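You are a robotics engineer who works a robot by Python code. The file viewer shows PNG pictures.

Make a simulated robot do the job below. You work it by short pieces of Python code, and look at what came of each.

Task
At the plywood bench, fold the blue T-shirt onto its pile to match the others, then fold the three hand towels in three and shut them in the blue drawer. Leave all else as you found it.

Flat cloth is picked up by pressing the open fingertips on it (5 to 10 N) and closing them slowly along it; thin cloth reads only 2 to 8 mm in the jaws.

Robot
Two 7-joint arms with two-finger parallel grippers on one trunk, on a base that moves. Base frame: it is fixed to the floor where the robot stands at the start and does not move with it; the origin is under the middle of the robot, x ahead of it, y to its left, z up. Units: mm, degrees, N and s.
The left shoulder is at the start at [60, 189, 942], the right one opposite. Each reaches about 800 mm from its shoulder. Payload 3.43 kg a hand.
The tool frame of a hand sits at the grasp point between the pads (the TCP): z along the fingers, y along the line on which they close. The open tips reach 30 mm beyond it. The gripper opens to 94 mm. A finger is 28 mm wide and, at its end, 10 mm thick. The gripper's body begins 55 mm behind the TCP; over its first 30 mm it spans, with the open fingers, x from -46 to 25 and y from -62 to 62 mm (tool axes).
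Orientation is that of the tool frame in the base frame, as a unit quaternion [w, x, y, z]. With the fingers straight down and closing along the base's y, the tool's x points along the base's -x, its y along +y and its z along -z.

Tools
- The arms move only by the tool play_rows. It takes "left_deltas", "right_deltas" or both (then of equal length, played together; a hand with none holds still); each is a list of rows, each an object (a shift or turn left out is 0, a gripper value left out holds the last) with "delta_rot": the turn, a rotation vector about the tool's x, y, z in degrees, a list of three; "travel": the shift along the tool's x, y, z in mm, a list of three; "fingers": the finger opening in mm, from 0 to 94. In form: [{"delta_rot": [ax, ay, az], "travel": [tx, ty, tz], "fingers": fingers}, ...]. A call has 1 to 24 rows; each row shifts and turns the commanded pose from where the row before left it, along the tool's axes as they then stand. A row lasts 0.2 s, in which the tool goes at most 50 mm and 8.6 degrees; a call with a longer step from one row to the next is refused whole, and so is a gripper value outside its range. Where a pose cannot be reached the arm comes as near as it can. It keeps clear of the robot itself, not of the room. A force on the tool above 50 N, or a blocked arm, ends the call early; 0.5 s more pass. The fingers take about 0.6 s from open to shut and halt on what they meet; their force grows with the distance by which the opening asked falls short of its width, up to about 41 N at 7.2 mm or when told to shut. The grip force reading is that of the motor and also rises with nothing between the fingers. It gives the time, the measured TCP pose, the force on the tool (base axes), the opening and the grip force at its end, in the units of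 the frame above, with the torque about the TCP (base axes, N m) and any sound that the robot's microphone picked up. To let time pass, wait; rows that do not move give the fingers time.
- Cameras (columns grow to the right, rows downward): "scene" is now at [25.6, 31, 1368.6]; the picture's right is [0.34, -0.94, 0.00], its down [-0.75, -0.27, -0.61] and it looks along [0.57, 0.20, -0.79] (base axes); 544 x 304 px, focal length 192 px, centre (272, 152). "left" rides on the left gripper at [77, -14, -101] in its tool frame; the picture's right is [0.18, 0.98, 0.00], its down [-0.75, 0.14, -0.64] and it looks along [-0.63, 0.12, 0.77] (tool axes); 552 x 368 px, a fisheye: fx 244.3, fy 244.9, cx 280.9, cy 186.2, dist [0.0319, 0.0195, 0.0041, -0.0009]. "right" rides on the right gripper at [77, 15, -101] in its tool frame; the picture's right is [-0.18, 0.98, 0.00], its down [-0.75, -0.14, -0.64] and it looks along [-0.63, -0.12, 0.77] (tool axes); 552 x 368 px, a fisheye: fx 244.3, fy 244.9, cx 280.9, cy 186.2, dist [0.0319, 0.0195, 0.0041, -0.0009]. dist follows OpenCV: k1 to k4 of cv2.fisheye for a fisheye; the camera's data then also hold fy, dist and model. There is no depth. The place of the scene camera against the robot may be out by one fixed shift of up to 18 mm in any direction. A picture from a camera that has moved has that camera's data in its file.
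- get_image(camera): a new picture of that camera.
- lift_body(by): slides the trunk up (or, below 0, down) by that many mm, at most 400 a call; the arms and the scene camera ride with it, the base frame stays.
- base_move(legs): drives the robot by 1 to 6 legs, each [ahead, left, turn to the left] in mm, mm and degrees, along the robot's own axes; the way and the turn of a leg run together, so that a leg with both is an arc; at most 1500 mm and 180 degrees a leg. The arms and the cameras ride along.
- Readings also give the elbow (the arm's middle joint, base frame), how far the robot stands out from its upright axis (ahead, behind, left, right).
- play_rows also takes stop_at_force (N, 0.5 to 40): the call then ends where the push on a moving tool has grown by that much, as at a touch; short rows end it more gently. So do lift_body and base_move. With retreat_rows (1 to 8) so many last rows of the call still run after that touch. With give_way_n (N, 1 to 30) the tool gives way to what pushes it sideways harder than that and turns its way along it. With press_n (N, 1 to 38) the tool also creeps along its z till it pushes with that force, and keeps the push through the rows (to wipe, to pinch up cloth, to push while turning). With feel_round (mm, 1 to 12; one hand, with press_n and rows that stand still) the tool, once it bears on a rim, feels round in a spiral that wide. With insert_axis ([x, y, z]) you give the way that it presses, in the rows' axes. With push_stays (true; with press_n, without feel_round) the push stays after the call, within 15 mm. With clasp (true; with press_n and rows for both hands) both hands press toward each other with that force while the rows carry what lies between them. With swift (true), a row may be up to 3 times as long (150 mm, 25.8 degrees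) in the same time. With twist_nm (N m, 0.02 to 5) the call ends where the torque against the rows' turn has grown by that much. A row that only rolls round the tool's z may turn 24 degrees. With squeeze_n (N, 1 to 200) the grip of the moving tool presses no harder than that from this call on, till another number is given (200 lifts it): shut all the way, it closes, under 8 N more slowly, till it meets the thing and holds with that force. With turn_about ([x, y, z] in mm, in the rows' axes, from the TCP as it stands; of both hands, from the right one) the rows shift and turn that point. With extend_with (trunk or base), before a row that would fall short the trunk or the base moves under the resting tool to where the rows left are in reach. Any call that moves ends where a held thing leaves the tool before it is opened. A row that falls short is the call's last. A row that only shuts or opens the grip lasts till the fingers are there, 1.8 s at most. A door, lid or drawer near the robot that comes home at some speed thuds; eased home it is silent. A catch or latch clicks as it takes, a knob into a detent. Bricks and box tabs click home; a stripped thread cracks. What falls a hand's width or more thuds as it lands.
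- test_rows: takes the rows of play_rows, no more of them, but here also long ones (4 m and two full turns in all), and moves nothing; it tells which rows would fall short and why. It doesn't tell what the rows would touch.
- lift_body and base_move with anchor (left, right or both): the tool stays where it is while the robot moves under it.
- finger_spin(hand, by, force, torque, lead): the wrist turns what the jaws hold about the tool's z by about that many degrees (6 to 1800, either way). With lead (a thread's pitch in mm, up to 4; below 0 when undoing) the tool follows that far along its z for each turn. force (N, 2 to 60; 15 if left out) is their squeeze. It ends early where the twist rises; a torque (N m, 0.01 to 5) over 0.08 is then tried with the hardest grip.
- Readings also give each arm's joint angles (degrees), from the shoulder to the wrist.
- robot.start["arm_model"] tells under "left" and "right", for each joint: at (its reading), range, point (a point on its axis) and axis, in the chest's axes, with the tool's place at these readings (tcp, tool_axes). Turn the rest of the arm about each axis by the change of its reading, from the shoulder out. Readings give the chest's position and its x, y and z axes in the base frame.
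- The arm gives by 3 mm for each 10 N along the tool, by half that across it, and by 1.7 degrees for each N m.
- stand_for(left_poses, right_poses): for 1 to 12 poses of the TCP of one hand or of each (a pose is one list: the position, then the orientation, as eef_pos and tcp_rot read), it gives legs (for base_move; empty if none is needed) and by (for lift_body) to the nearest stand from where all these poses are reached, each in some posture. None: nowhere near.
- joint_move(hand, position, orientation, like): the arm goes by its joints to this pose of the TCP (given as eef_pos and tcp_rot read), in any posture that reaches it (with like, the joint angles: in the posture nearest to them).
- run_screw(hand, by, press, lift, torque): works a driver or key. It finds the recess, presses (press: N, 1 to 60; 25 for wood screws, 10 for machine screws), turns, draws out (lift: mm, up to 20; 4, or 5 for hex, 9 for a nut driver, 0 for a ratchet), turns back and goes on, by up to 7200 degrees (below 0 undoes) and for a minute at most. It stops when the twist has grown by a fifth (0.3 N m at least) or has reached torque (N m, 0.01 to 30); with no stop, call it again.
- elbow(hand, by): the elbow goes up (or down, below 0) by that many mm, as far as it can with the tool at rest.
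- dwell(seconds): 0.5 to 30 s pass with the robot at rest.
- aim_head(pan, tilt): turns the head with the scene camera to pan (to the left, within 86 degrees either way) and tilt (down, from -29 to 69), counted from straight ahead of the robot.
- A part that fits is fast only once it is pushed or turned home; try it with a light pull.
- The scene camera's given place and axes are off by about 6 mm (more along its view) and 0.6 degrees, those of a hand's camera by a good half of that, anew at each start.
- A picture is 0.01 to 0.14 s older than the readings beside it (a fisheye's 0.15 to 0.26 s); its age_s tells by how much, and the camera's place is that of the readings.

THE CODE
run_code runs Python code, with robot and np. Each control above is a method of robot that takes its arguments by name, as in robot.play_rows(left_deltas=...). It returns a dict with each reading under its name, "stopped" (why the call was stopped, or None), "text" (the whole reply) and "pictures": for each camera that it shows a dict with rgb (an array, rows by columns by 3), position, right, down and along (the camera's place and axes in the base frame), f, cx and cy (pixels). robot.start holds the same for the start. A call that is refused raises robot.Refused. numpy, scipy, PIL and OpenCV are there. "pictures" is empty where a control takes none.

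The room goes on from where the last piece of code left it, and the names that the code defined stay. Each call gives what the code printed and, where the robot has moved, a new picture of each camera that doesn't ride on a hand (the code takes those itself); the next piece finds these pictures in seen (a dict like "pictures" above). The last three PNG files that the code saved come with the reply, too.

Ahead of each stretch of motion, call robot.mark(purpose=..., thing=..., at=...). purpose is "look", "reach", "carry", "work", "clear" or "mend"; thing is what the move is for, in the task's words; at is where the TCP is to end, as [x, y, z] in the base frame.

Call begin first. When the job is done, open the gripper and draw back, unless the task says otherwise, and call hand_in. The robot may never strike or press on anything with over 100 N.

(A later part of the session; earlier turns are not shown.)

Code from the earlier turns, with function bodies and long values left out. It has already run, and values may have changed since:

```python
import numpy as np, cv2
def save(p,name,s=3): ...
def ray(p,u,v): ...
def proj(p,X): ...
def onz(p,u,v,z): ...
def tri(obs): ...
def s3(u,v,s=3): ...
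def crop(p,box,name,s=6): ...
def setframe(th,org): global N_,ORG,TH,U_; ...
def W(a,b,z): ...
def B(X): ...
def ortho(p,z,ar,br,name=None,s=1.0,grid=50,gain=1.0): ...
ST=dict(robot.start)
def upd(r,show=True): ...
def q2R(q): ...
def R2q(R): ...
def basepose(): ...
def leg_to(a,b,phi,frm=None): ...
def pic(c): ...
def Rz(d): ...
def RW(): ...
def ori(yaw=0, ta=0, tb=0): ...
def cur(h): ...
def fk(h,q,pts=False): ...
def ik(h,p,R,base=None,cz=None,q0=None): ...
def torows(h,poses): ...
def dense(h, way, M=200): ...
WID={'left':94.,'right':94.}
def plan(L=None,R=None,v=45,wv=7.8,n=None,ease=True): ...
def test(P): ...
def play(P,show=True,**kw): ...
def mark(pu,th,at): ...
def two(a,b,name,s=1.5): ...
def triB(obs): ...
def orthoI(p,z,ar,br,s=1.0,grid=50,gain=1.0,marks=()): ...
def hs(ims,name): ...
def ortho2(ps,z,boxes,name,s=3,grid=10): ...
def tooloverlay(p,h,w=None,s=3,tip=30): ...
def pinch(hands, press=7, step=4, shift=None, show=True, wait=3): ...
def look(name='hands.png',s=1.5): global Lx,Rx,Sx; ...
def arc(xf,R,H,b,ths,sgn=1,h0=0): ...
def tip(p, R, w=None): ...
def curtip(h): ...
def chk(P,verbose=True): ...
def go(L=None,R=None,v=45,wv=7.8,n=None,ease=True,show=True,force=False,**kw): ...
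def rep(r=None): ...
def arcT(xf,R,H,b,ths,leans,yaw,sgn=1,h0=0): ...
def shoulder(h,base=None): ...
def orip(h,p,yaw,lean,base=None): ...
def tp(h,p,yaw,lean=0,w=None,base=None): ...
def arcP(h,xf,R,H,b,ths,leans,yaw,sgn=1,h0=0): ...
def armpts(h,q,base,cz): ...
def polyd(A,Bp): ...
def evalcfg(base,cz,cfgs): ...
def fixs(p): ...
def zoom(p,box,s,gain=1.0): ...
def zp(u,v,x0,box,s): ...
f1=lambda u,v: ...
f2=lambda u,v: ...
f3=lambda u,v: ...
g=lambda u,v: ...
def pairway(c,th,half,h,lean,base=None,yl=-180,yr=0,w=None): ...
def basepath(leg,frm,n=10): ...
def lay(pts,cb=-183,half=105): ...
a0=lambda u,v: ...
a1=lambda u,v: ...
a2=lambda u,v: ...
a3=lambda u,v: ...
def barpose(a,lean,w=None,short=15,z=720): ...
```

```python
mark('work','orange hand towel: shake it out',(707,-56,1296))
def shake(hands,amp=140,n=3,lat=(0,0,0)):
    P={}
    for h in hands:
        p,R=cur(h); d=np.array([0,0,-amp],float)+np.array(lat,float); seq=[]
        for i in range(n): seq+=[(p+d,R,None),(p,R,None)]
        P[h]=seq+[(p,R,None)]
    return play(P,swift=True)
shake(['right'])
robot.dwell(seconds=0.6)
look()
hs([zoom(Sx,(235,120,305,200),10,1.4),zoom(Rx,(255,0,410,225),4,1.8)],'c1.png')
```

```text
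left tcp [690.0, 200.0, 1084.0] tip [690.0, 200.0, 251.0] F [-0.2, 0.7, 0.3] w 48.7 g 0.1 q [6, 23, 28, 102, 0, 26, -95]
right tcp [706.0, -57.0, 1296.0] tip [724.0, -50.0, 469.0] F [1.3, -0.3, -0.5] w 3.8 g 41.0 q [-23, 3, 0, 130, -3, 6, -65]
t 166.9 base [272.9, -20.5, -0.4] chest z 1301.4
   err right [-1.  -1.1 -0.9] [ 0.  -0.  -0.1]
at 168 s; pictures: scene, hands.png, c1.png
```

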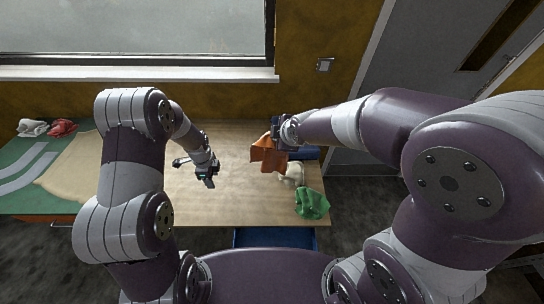

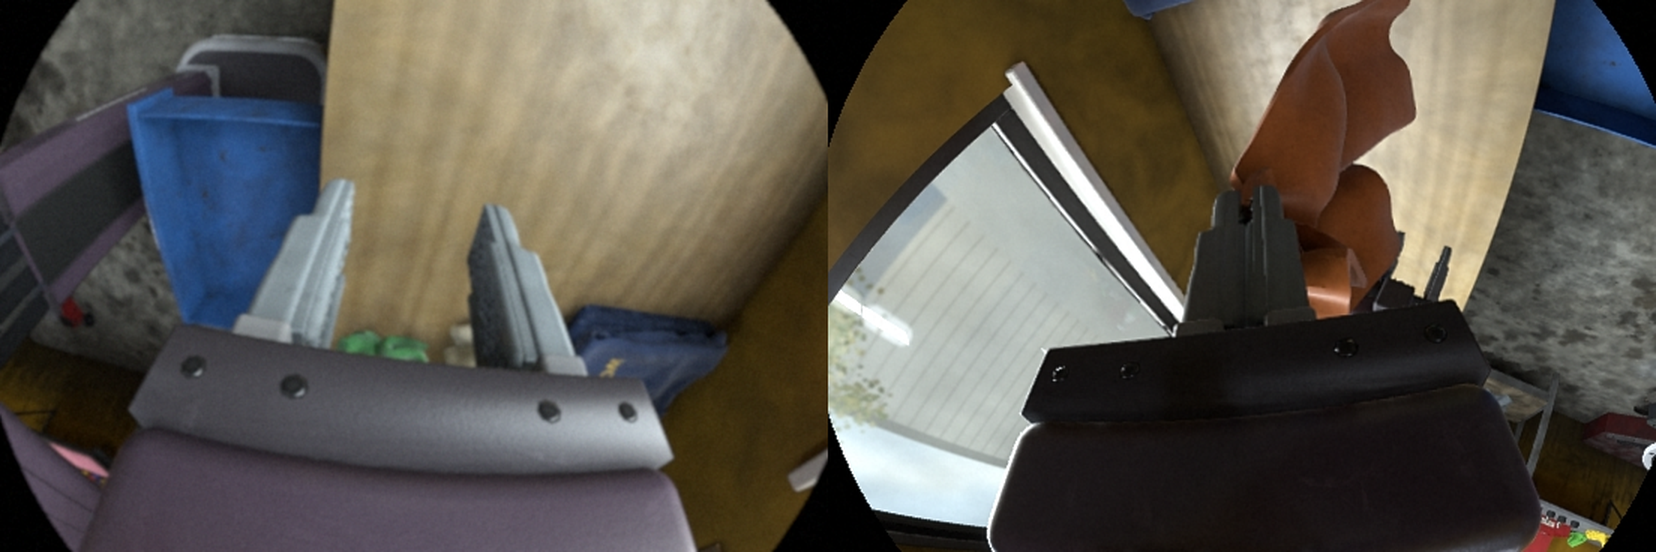

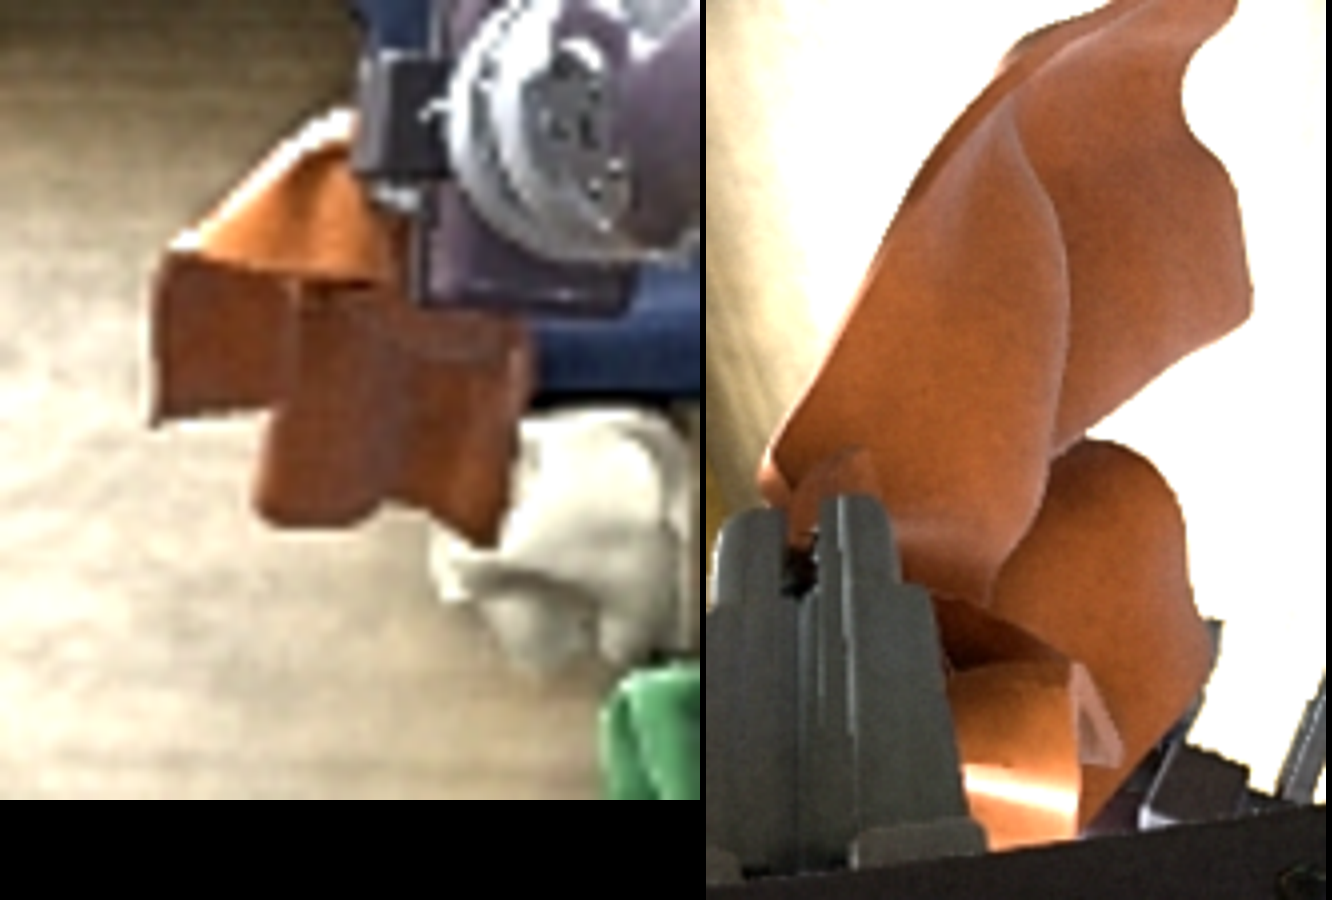

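```python
mark('carry','orange hand towel: to the free part of the bench',(715,225,850))
r=upd(robot.base_move(legs=[leg_to(330,340,0)]),False)
go(L=[tip((760,540,200),ori(-90)),tip((760,510,150),ori(-90))],R=[tp('right',(775,300,205),90,12),tp('right',(725,235,40),90,0)],v=42)
look()
hs([zoom(Lx,(150,60,420,260),3,1.1),zoom(Rx,(150,60,420,260),3,1.3)],'c1.png')
hs([zoom(Sx,(220,160,340,240),10,1.2)],'c2.png')
```

```text
left tcp [761.0, 509.0, 982.0] tip [760.0, 509.0, 149.0] F [-0.3, 0.5, 0.2] w 48.7 g 0.0 q [-2, 39, 34, 91, 0, 16, -88]
right tcp [726.0, 235.0, 873.0] tip [726.0, 236.0, 40.0] F [1.0, -0.3, 0.3] w 3.5 g 40.7 q [-15, 67, 16, 96, 5, 1, -80]
t 174.6 base [326.6, 332.9, -0.0] chest z 1304.0
   err left [ 0.5 -0.7 -0.9] [ 0.1  0.1 -0. ]
   err right [ 0.6  0.5 -0.1] [ 0.2 -0.   0.2]
at 175 s; pictures: scene, hands.png, c1.png, c2.png
```

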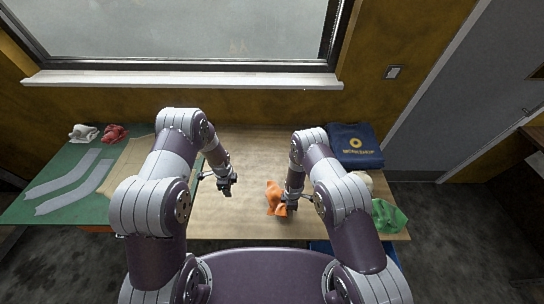

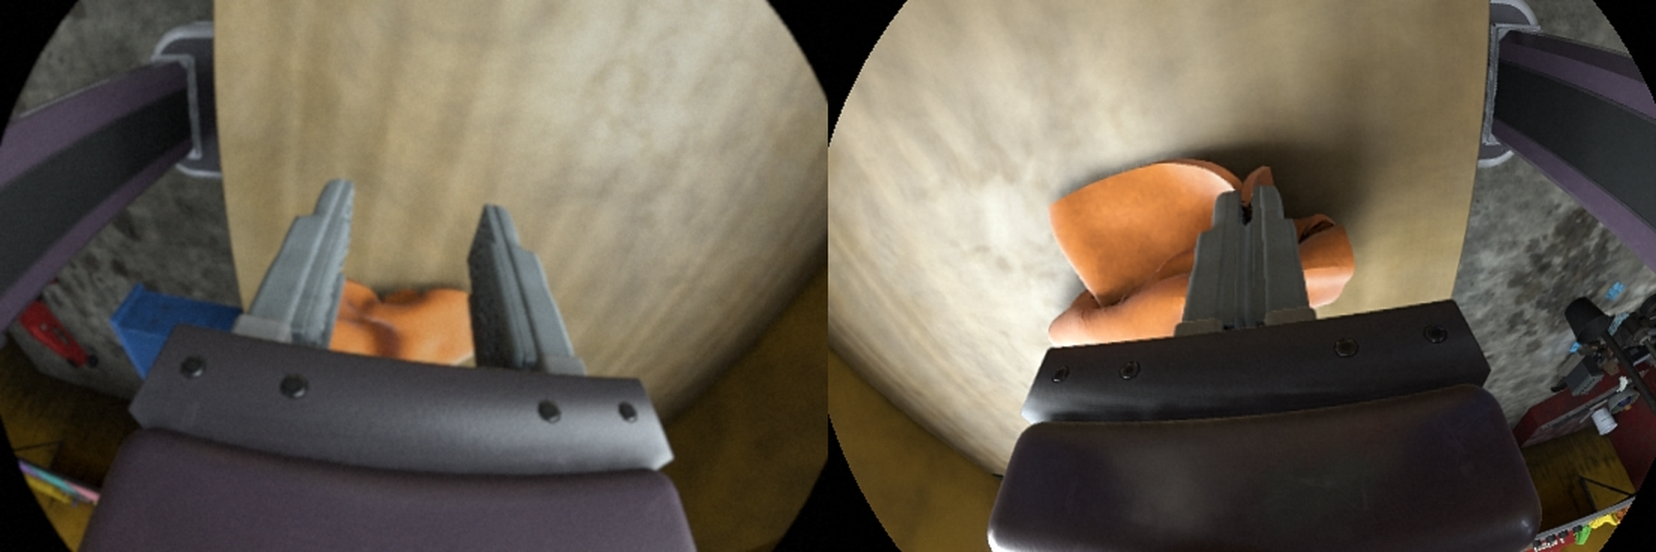

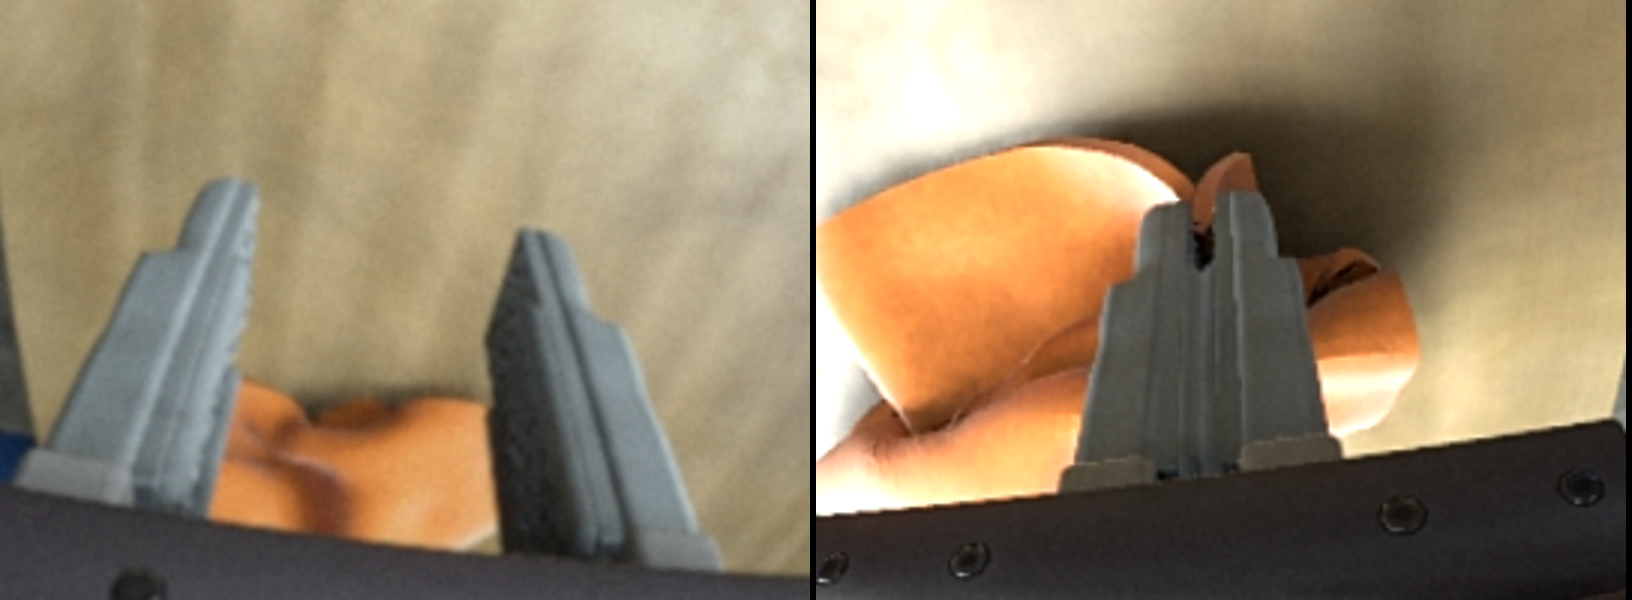

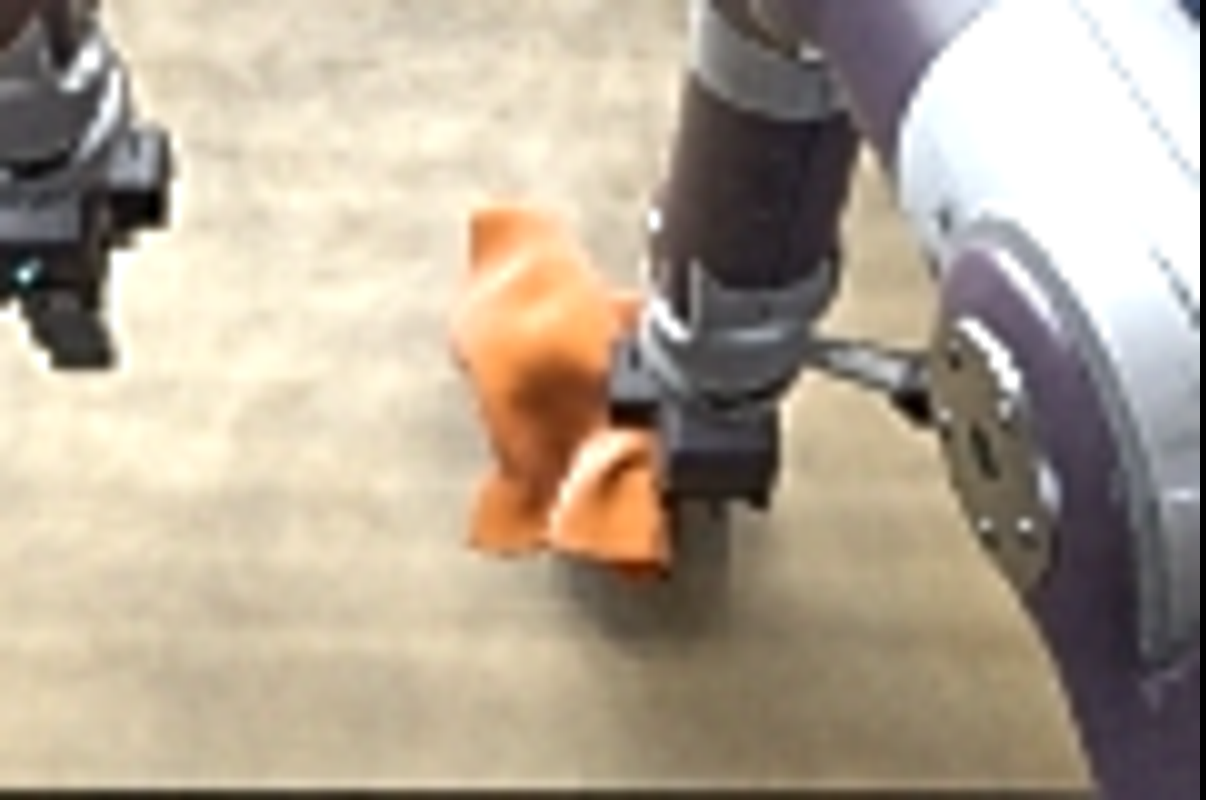

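```python
mark('reach','orange hand towel: its second corner',(740,345,840))
go(L=[tip((775,400,125),ori(-90),70)],v=42)
look()
hs([zoom(Lx,(130,60,430,260),5,1.0)],'c1.png')
hs([orthoI(p,815,(640,980),(180,460),2.4,20,1.0) for p in (Lx,Sx)],'o1.png')
```

```text
left tcp [774.0, 400.0, 958.0] tip [774.0, 400.0, 125.0] F [-0.2, 0.5, 0.3] w 69.9 g 0.1 q [-18, 48, 31, 82, 0, 20, -72]
right tcp [726.0, 235.0, 873.0] tip [726.0, 235.0, 40.0] F [0.2, -0.7, 0.2] w 3.5 g 41.4 q [-15, 66, 18, 94, 7, 1, -82]
t 175.9 base [326.6, 332.9, 0.1] chest z 1303.8
   err left [-1.  -0.2  0.3] [ 0.1  0.1 -0. ]
at 176 s; pictures: scene, hands.png, c1.png, o1.png
```

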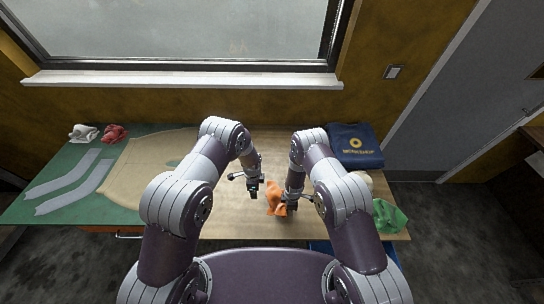

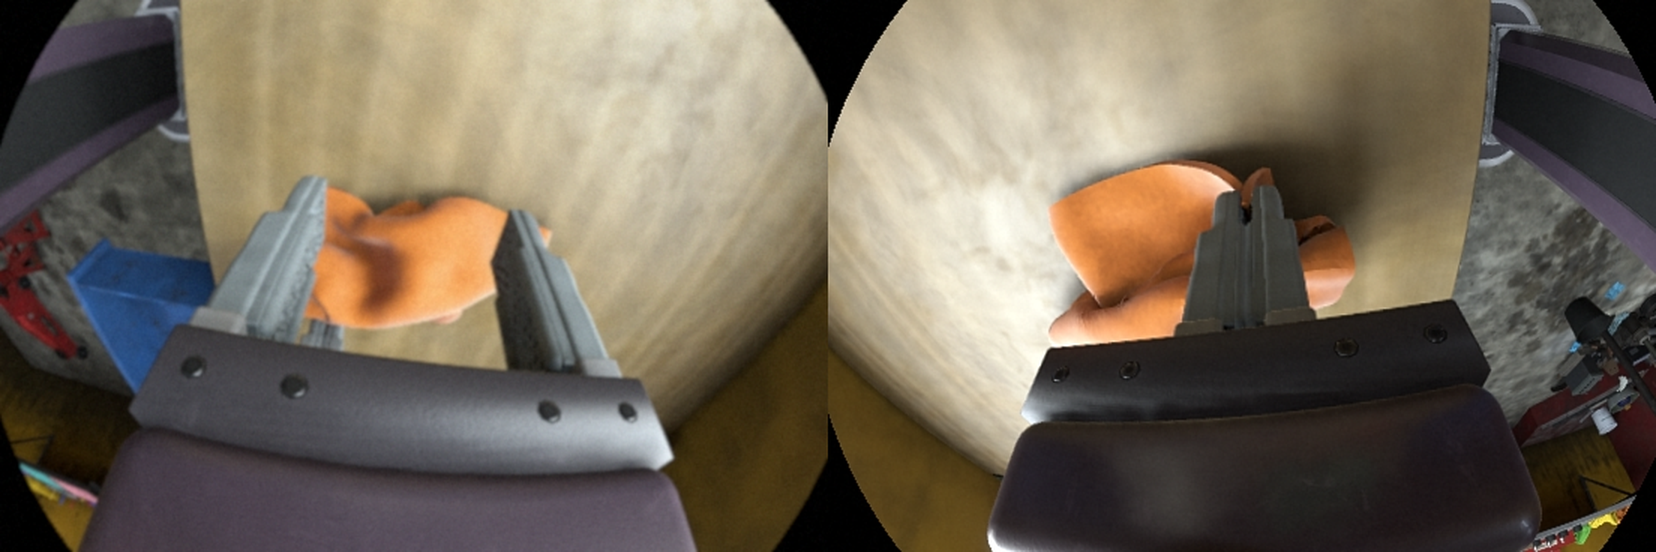

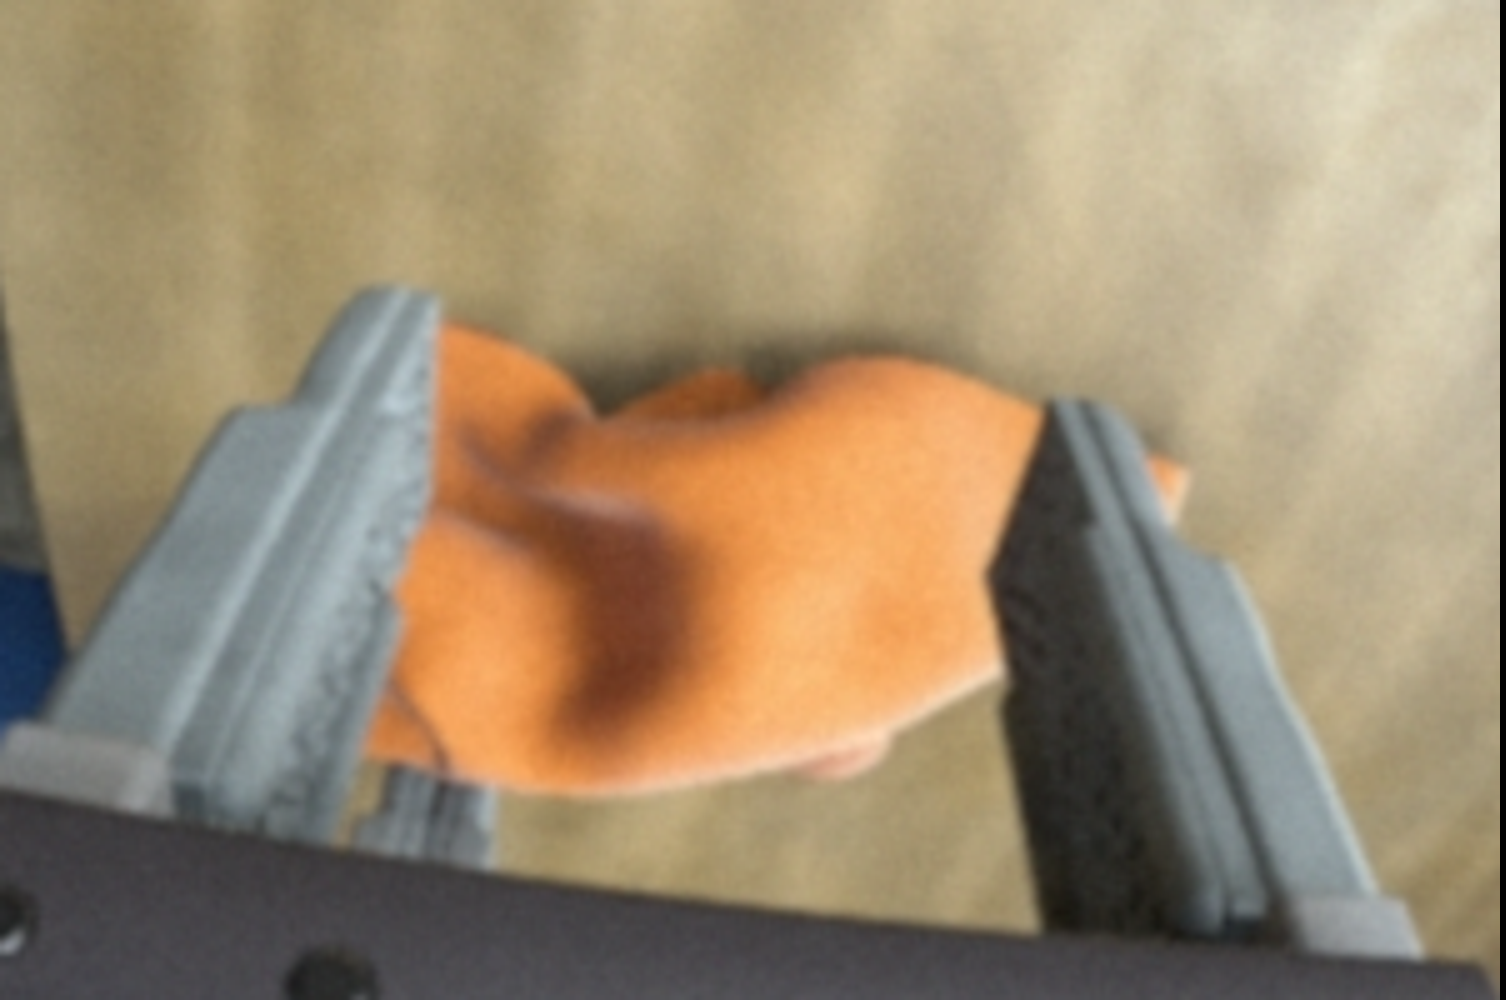

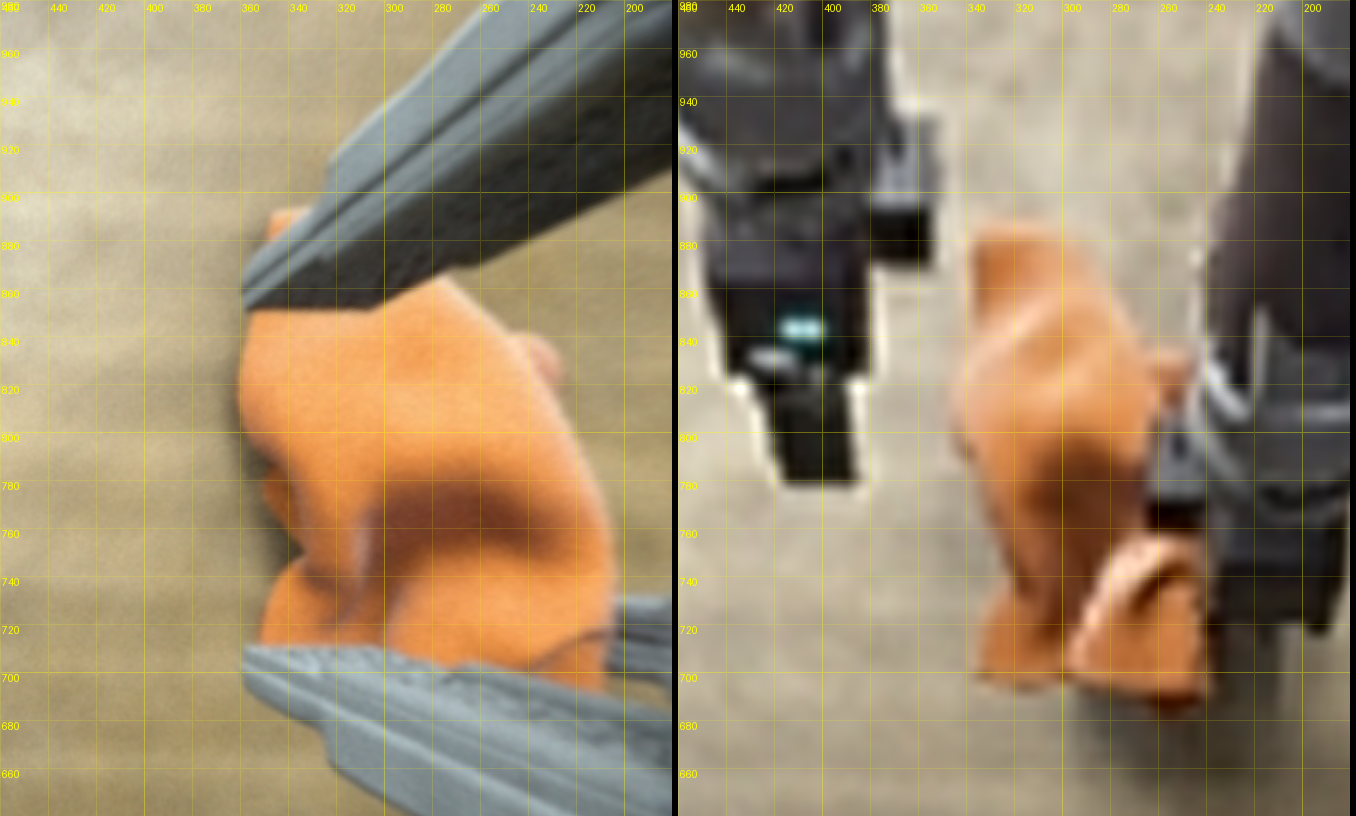

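```python
print(triB([(Lx,*s3(551,230,1.5)),(Sx,*zp(470,212,0,(220,160),10))]))
go(L=[tip((850,345,85),ori(-90),42),tip((862,333,50),ori(-90),42)],v=40,show=False)
look()
hs([zoom(Lx,(130,60,430,260),3,1.0),orthoI(Lx,805,(780,980),(240,420),3,20,1.0)],'c1.png')
```

```text
(array([897.2, 337.8, 794.2]), [4.4, 4.4])
at 177 s; pictures: scene, hands.png, c1.png
```

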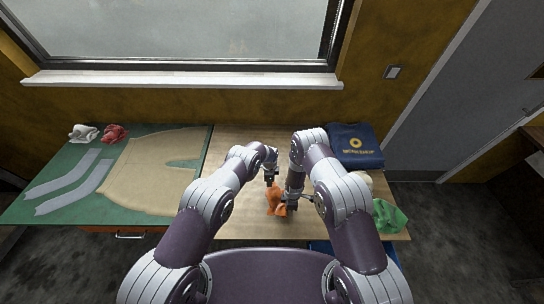

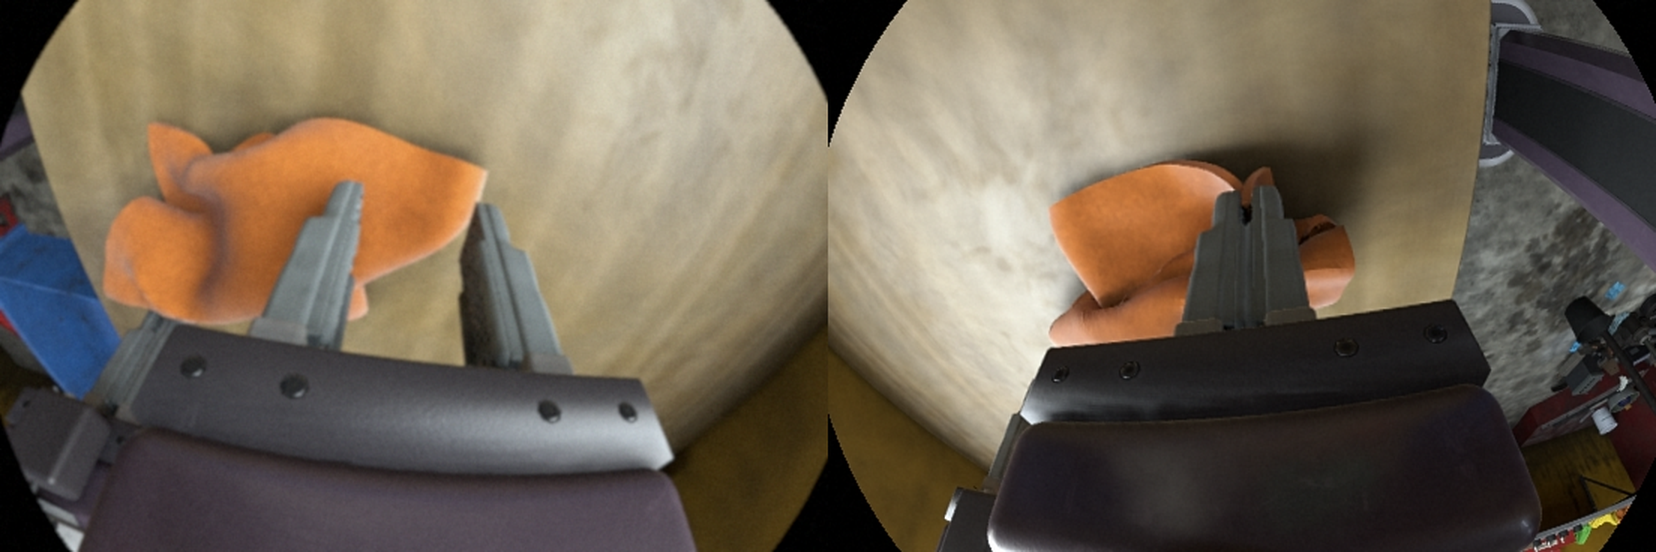

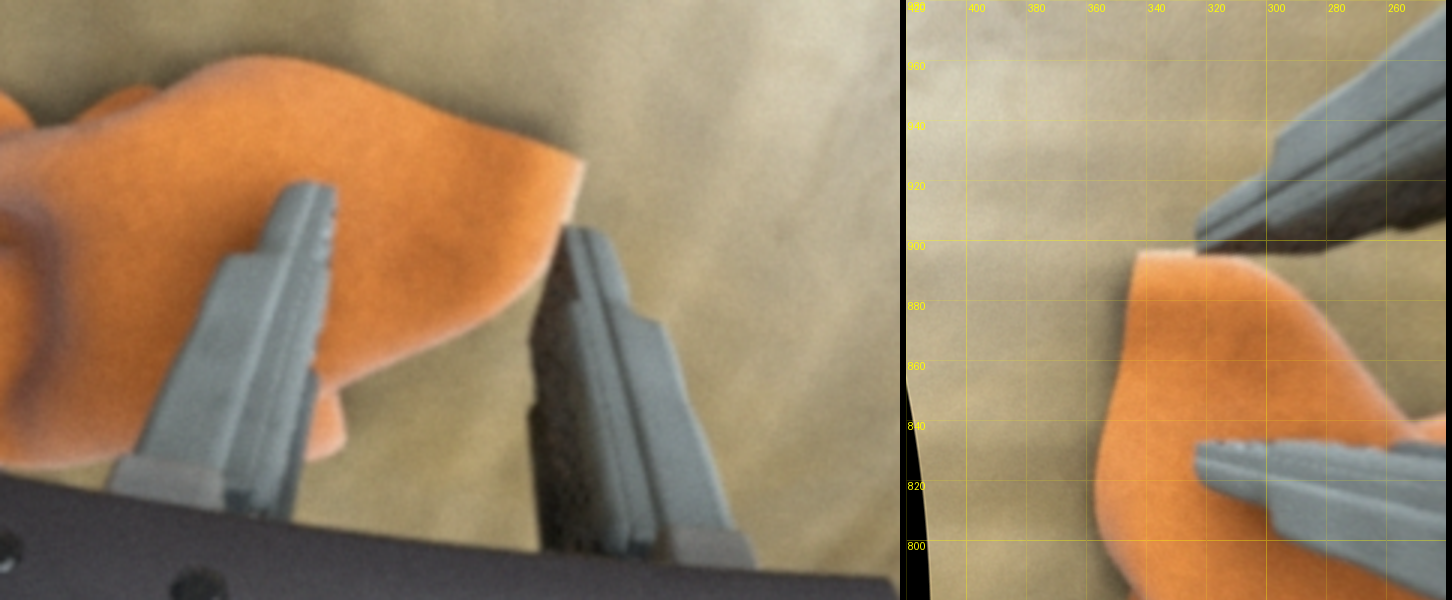

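```python
go(L=[tip((866,326,9),ori(-90))],v=30,show=False)
mark('work','orange hand towel: pull it open',(800,520,900))
pinch(['left'],shift={'left':(-8,0,0)},wait=4)
if ST['left_gripper_width']>2:
    go(L=[tip((850,360,40),ori(-90)),tip((805,445,70),ori(-90))],R=[tip((735,228,50),ori(90)),tip((770,205,70),ori(90))],v=35)
look()
hs([zoom(Sx,(200,150,340,240),10,1.1)],'c2.png')
```

```text
left tcp [860.0, 326.0, 840.0] tip [860.0, 326.0, 8.0] F [0.5, 2.4, 7.9] w 9.3 g 40.3 q [-23, 92, 10, 38, 0, 40, -68]
right tcp [726.0, 235.0, 873.0] tip [726.0, 235.0, 40.0] F [0.5, -0.3, 0.4] w 3.5 g 40.9 q [-15, 66, 18, 94, 7, 1, -82]
t 183.2 base [326.6, 332.9, 0.1] chest z 1303.9
left tcp [804.0, 445.0, 901.0] tip [803.0, 445.0, 68.0] F [-0.1, 0.2, 0.0] w 7.5 g 33.3 q [-10, 60, 30, 70, -1, 20, -78]
right tcp [770.0, 205.0, 903.0] tip [770.0, 205.0, 70.0] F [0.4, -0.3, 0.3] w 3.5 g 41.3 q [-9, 65, 13, 93, -2, 9, -79]
t 185.0 base [326.6, 332.9, -0.0] chest z 1304.0
   err left [-1.4 -0.  -2. ] [0.3 0.4 0.4]
   err right [-0.  -0.4  0.3] [-0.2 -0.1 -0.4]
at 185 s; pictures: scene, hands.png, c2.png
```

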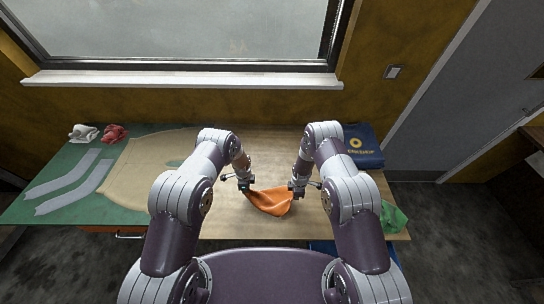

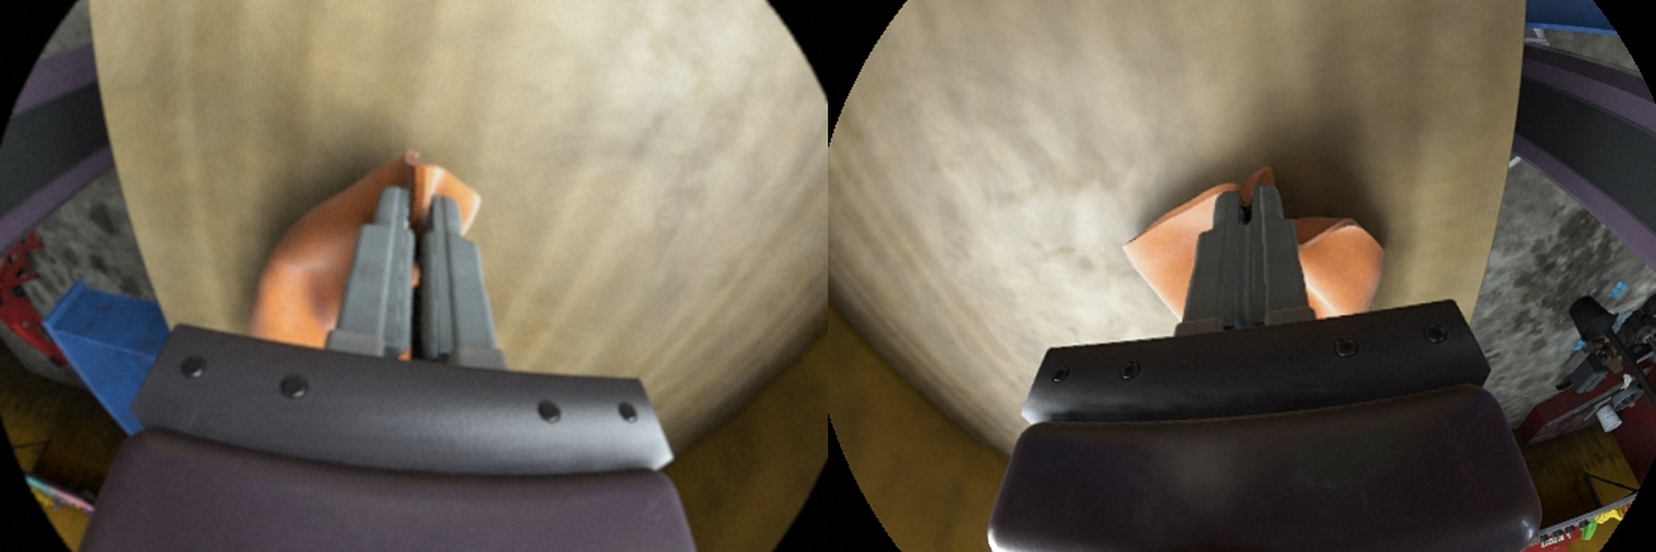

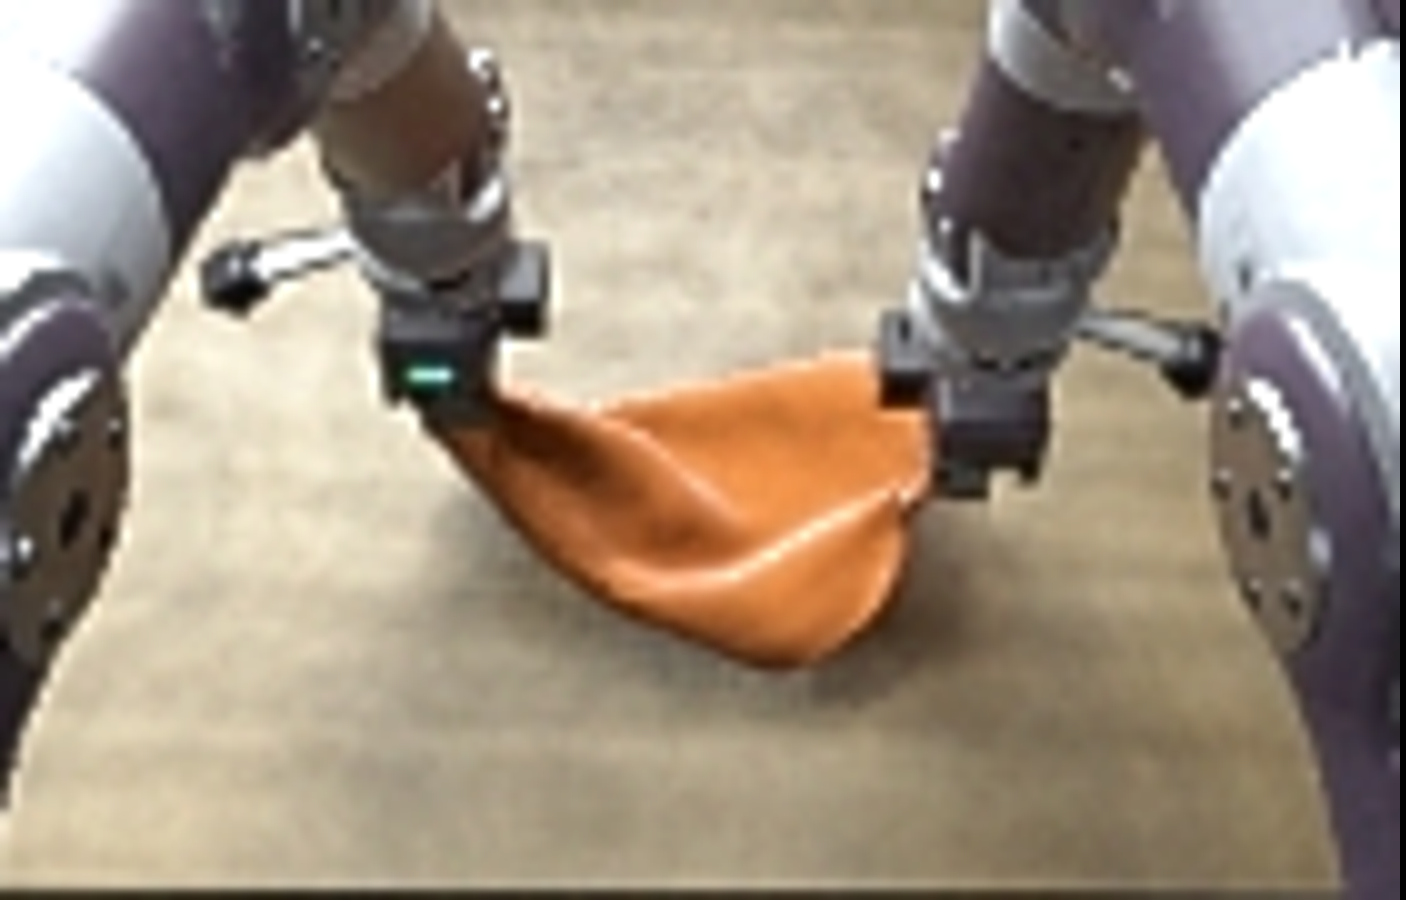

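```python
r=go(L=[tip((800,545,90),ori(-90))],R=[tip((780,105,90),ori(90))],v=5,ease=False,stop_at_force=5)
look()
hs([zoom(Sx,(200,150,340,240),10,1.1)],'c2.png')
```

```text
STOPPED: stopped in row 12 (right hand): the force on the tool changed by as much as was asked; the commanded pose now lies on the row's line, as far along as the tool got
left tcp [803.0, 491.0, 912.0] tip [803.0, 491.0, 79.0] F [0.9, -3.6, 0.1] w 7.5 g 33.6 q [-4, 57, 31, 73, 0, 19, -86]
right tcp [775.0, 160.0, 912.0] tip [775.0, 160.0, 79.0] F [-0.6, 3.6, 0.3] w 3.5 g 40.6 q [-2, 63, 13, 93, 1, 10, -89]
t 188.1 base [326.6, 332.9, 0.1] chest z 1304.0
  | stopped in row 12 (right hand): the force on the tool changed by as much as was asked; the commanded pose now lies on the row's line, as far along as the tool got
   err left [  2.9 -54.2 -11.3] [-0.1  0.3 -0.1]
   err right [ -4.6  54.9 -11. ] [0.2 0.3 0.2]
at 188 s; pictures: scene, hands.png, c2.png
```

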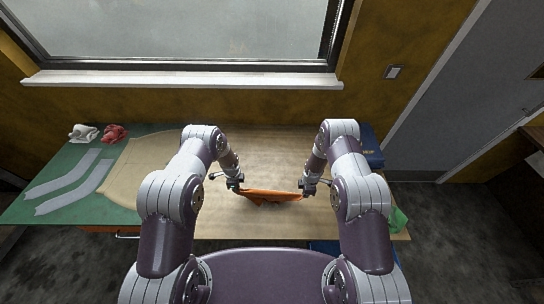

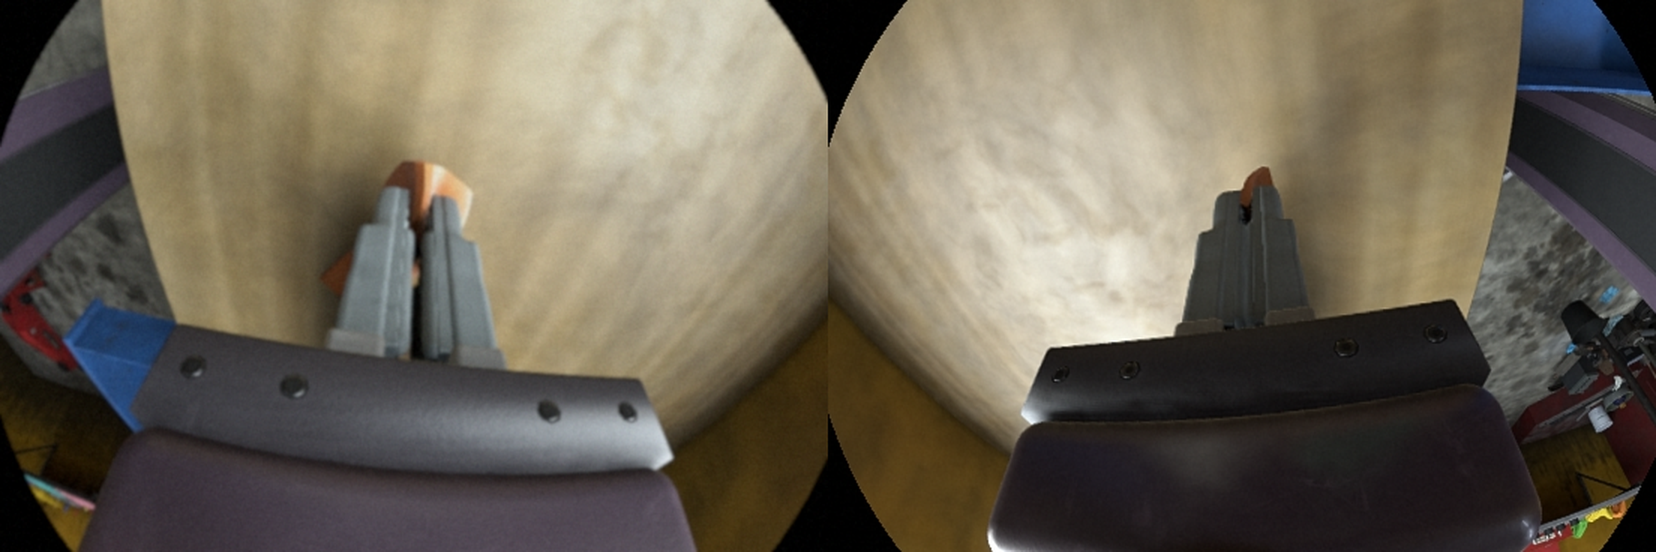

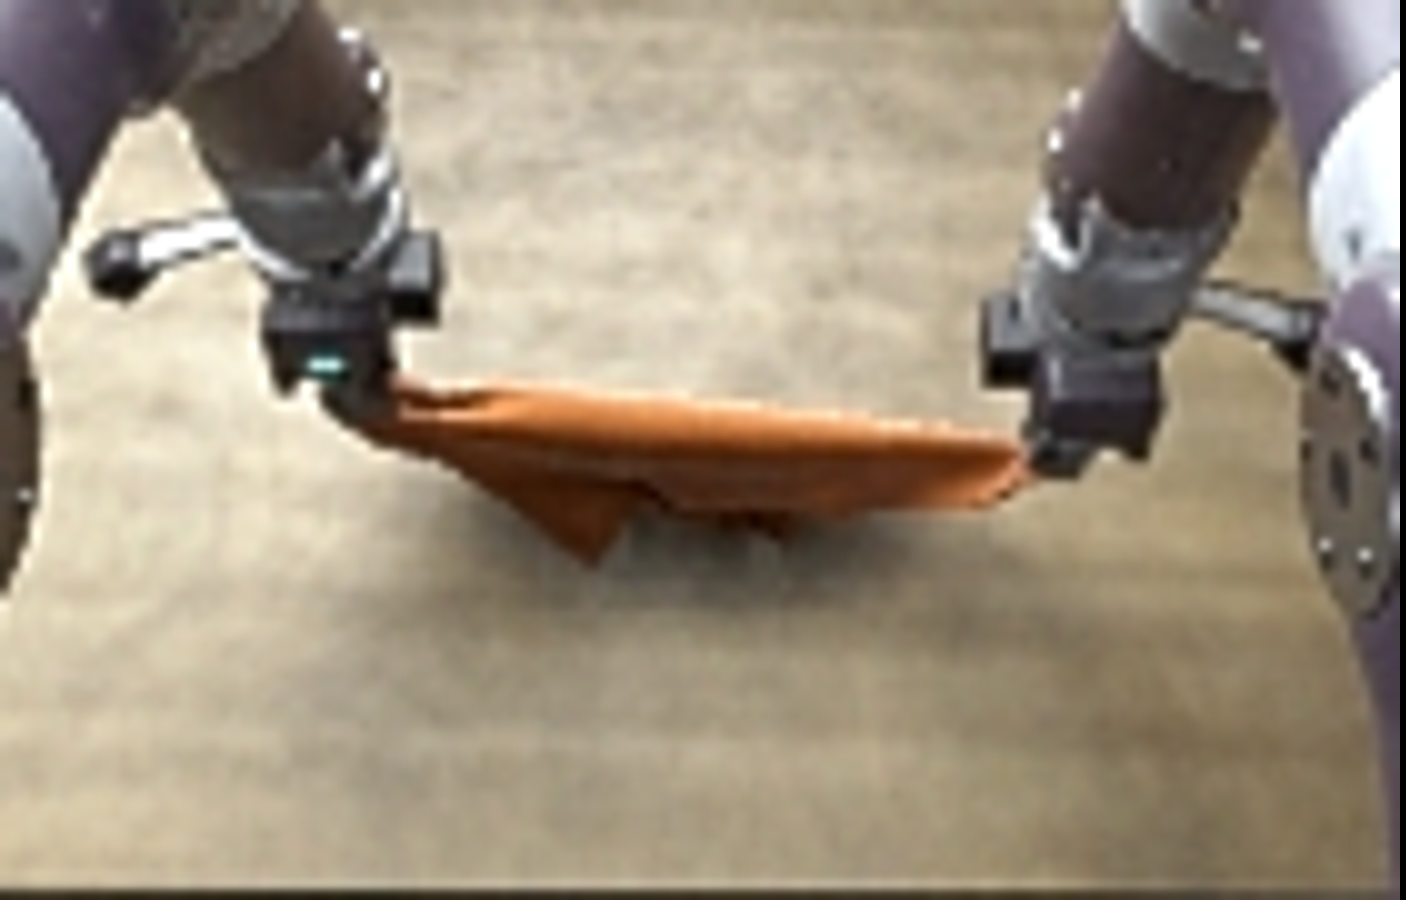

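```python
go(L=[tip((815,489,130),ori(-90)),tip((870,489,70),ori(-90)),tip((905,489,14),ori(-90))],R=[tip((812,160,130),ori(90)),tip((870,160,70),ori(90)),tip((905,160,14),ori(90))],v=35,show=False)
mark('clear','orange hand towel: let go',(830,430,960))
go(L=[tip((905,489,16),ori(-90),40),tip((870,460,120),ori(-90),44)],R=[tip((905,160,16),ori(90),40),tip((870,200,120),ori(90),44)],n=7,ease=False) if False else None
upd(robot.play_rows(left_deltas=[{'fingers':40}],right_deltas=[{'fingers':40}]),False); WID['left']=WID['right']=40.
go(L=[tip((900,489,60),ori(-90),42),tip((840,450,135),ori(-90),44)],R=[tip((900,160,60),ori(90),42),tip((840,205,135),ori(90),44)])
look()
hs([orthoI(p,812,(680,1000),(100,540),1.75,20,1.0) for p in (Lx,Rx)],'o1.png')
hs([zoom(Sx,(200,150,340,240),10,1.1)],'c2.png')
```

```text
left tcp [839.0, 451.0, 966.0] tip [839.0, 451.0, 133.0] F [-0.1, 0.5, 0.2] w 42.6 g 0.0 q [-9, 53, 28, 71, 0, 28, -81]
right tcp [839.0, 205.0, 968.0] tip [839.0, 205.0, 135.0] F [0.7, -0.4, 0.5] w 43.5 g 0.0 q [-8, 61, 9, 83, -1, 26, -81]
t 193.1 base [326.6, 332.9, -0.0] chest z 1303.9
   err left [-1.4  0.7 -1.8] [-0.1 -0.8  0.2]
   err right [-1.4 -0.  -0.2] [-0.3 -0.1 -0.1]
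at 193 s; pictures: scene, hands.png, o1.png, c2.png
```

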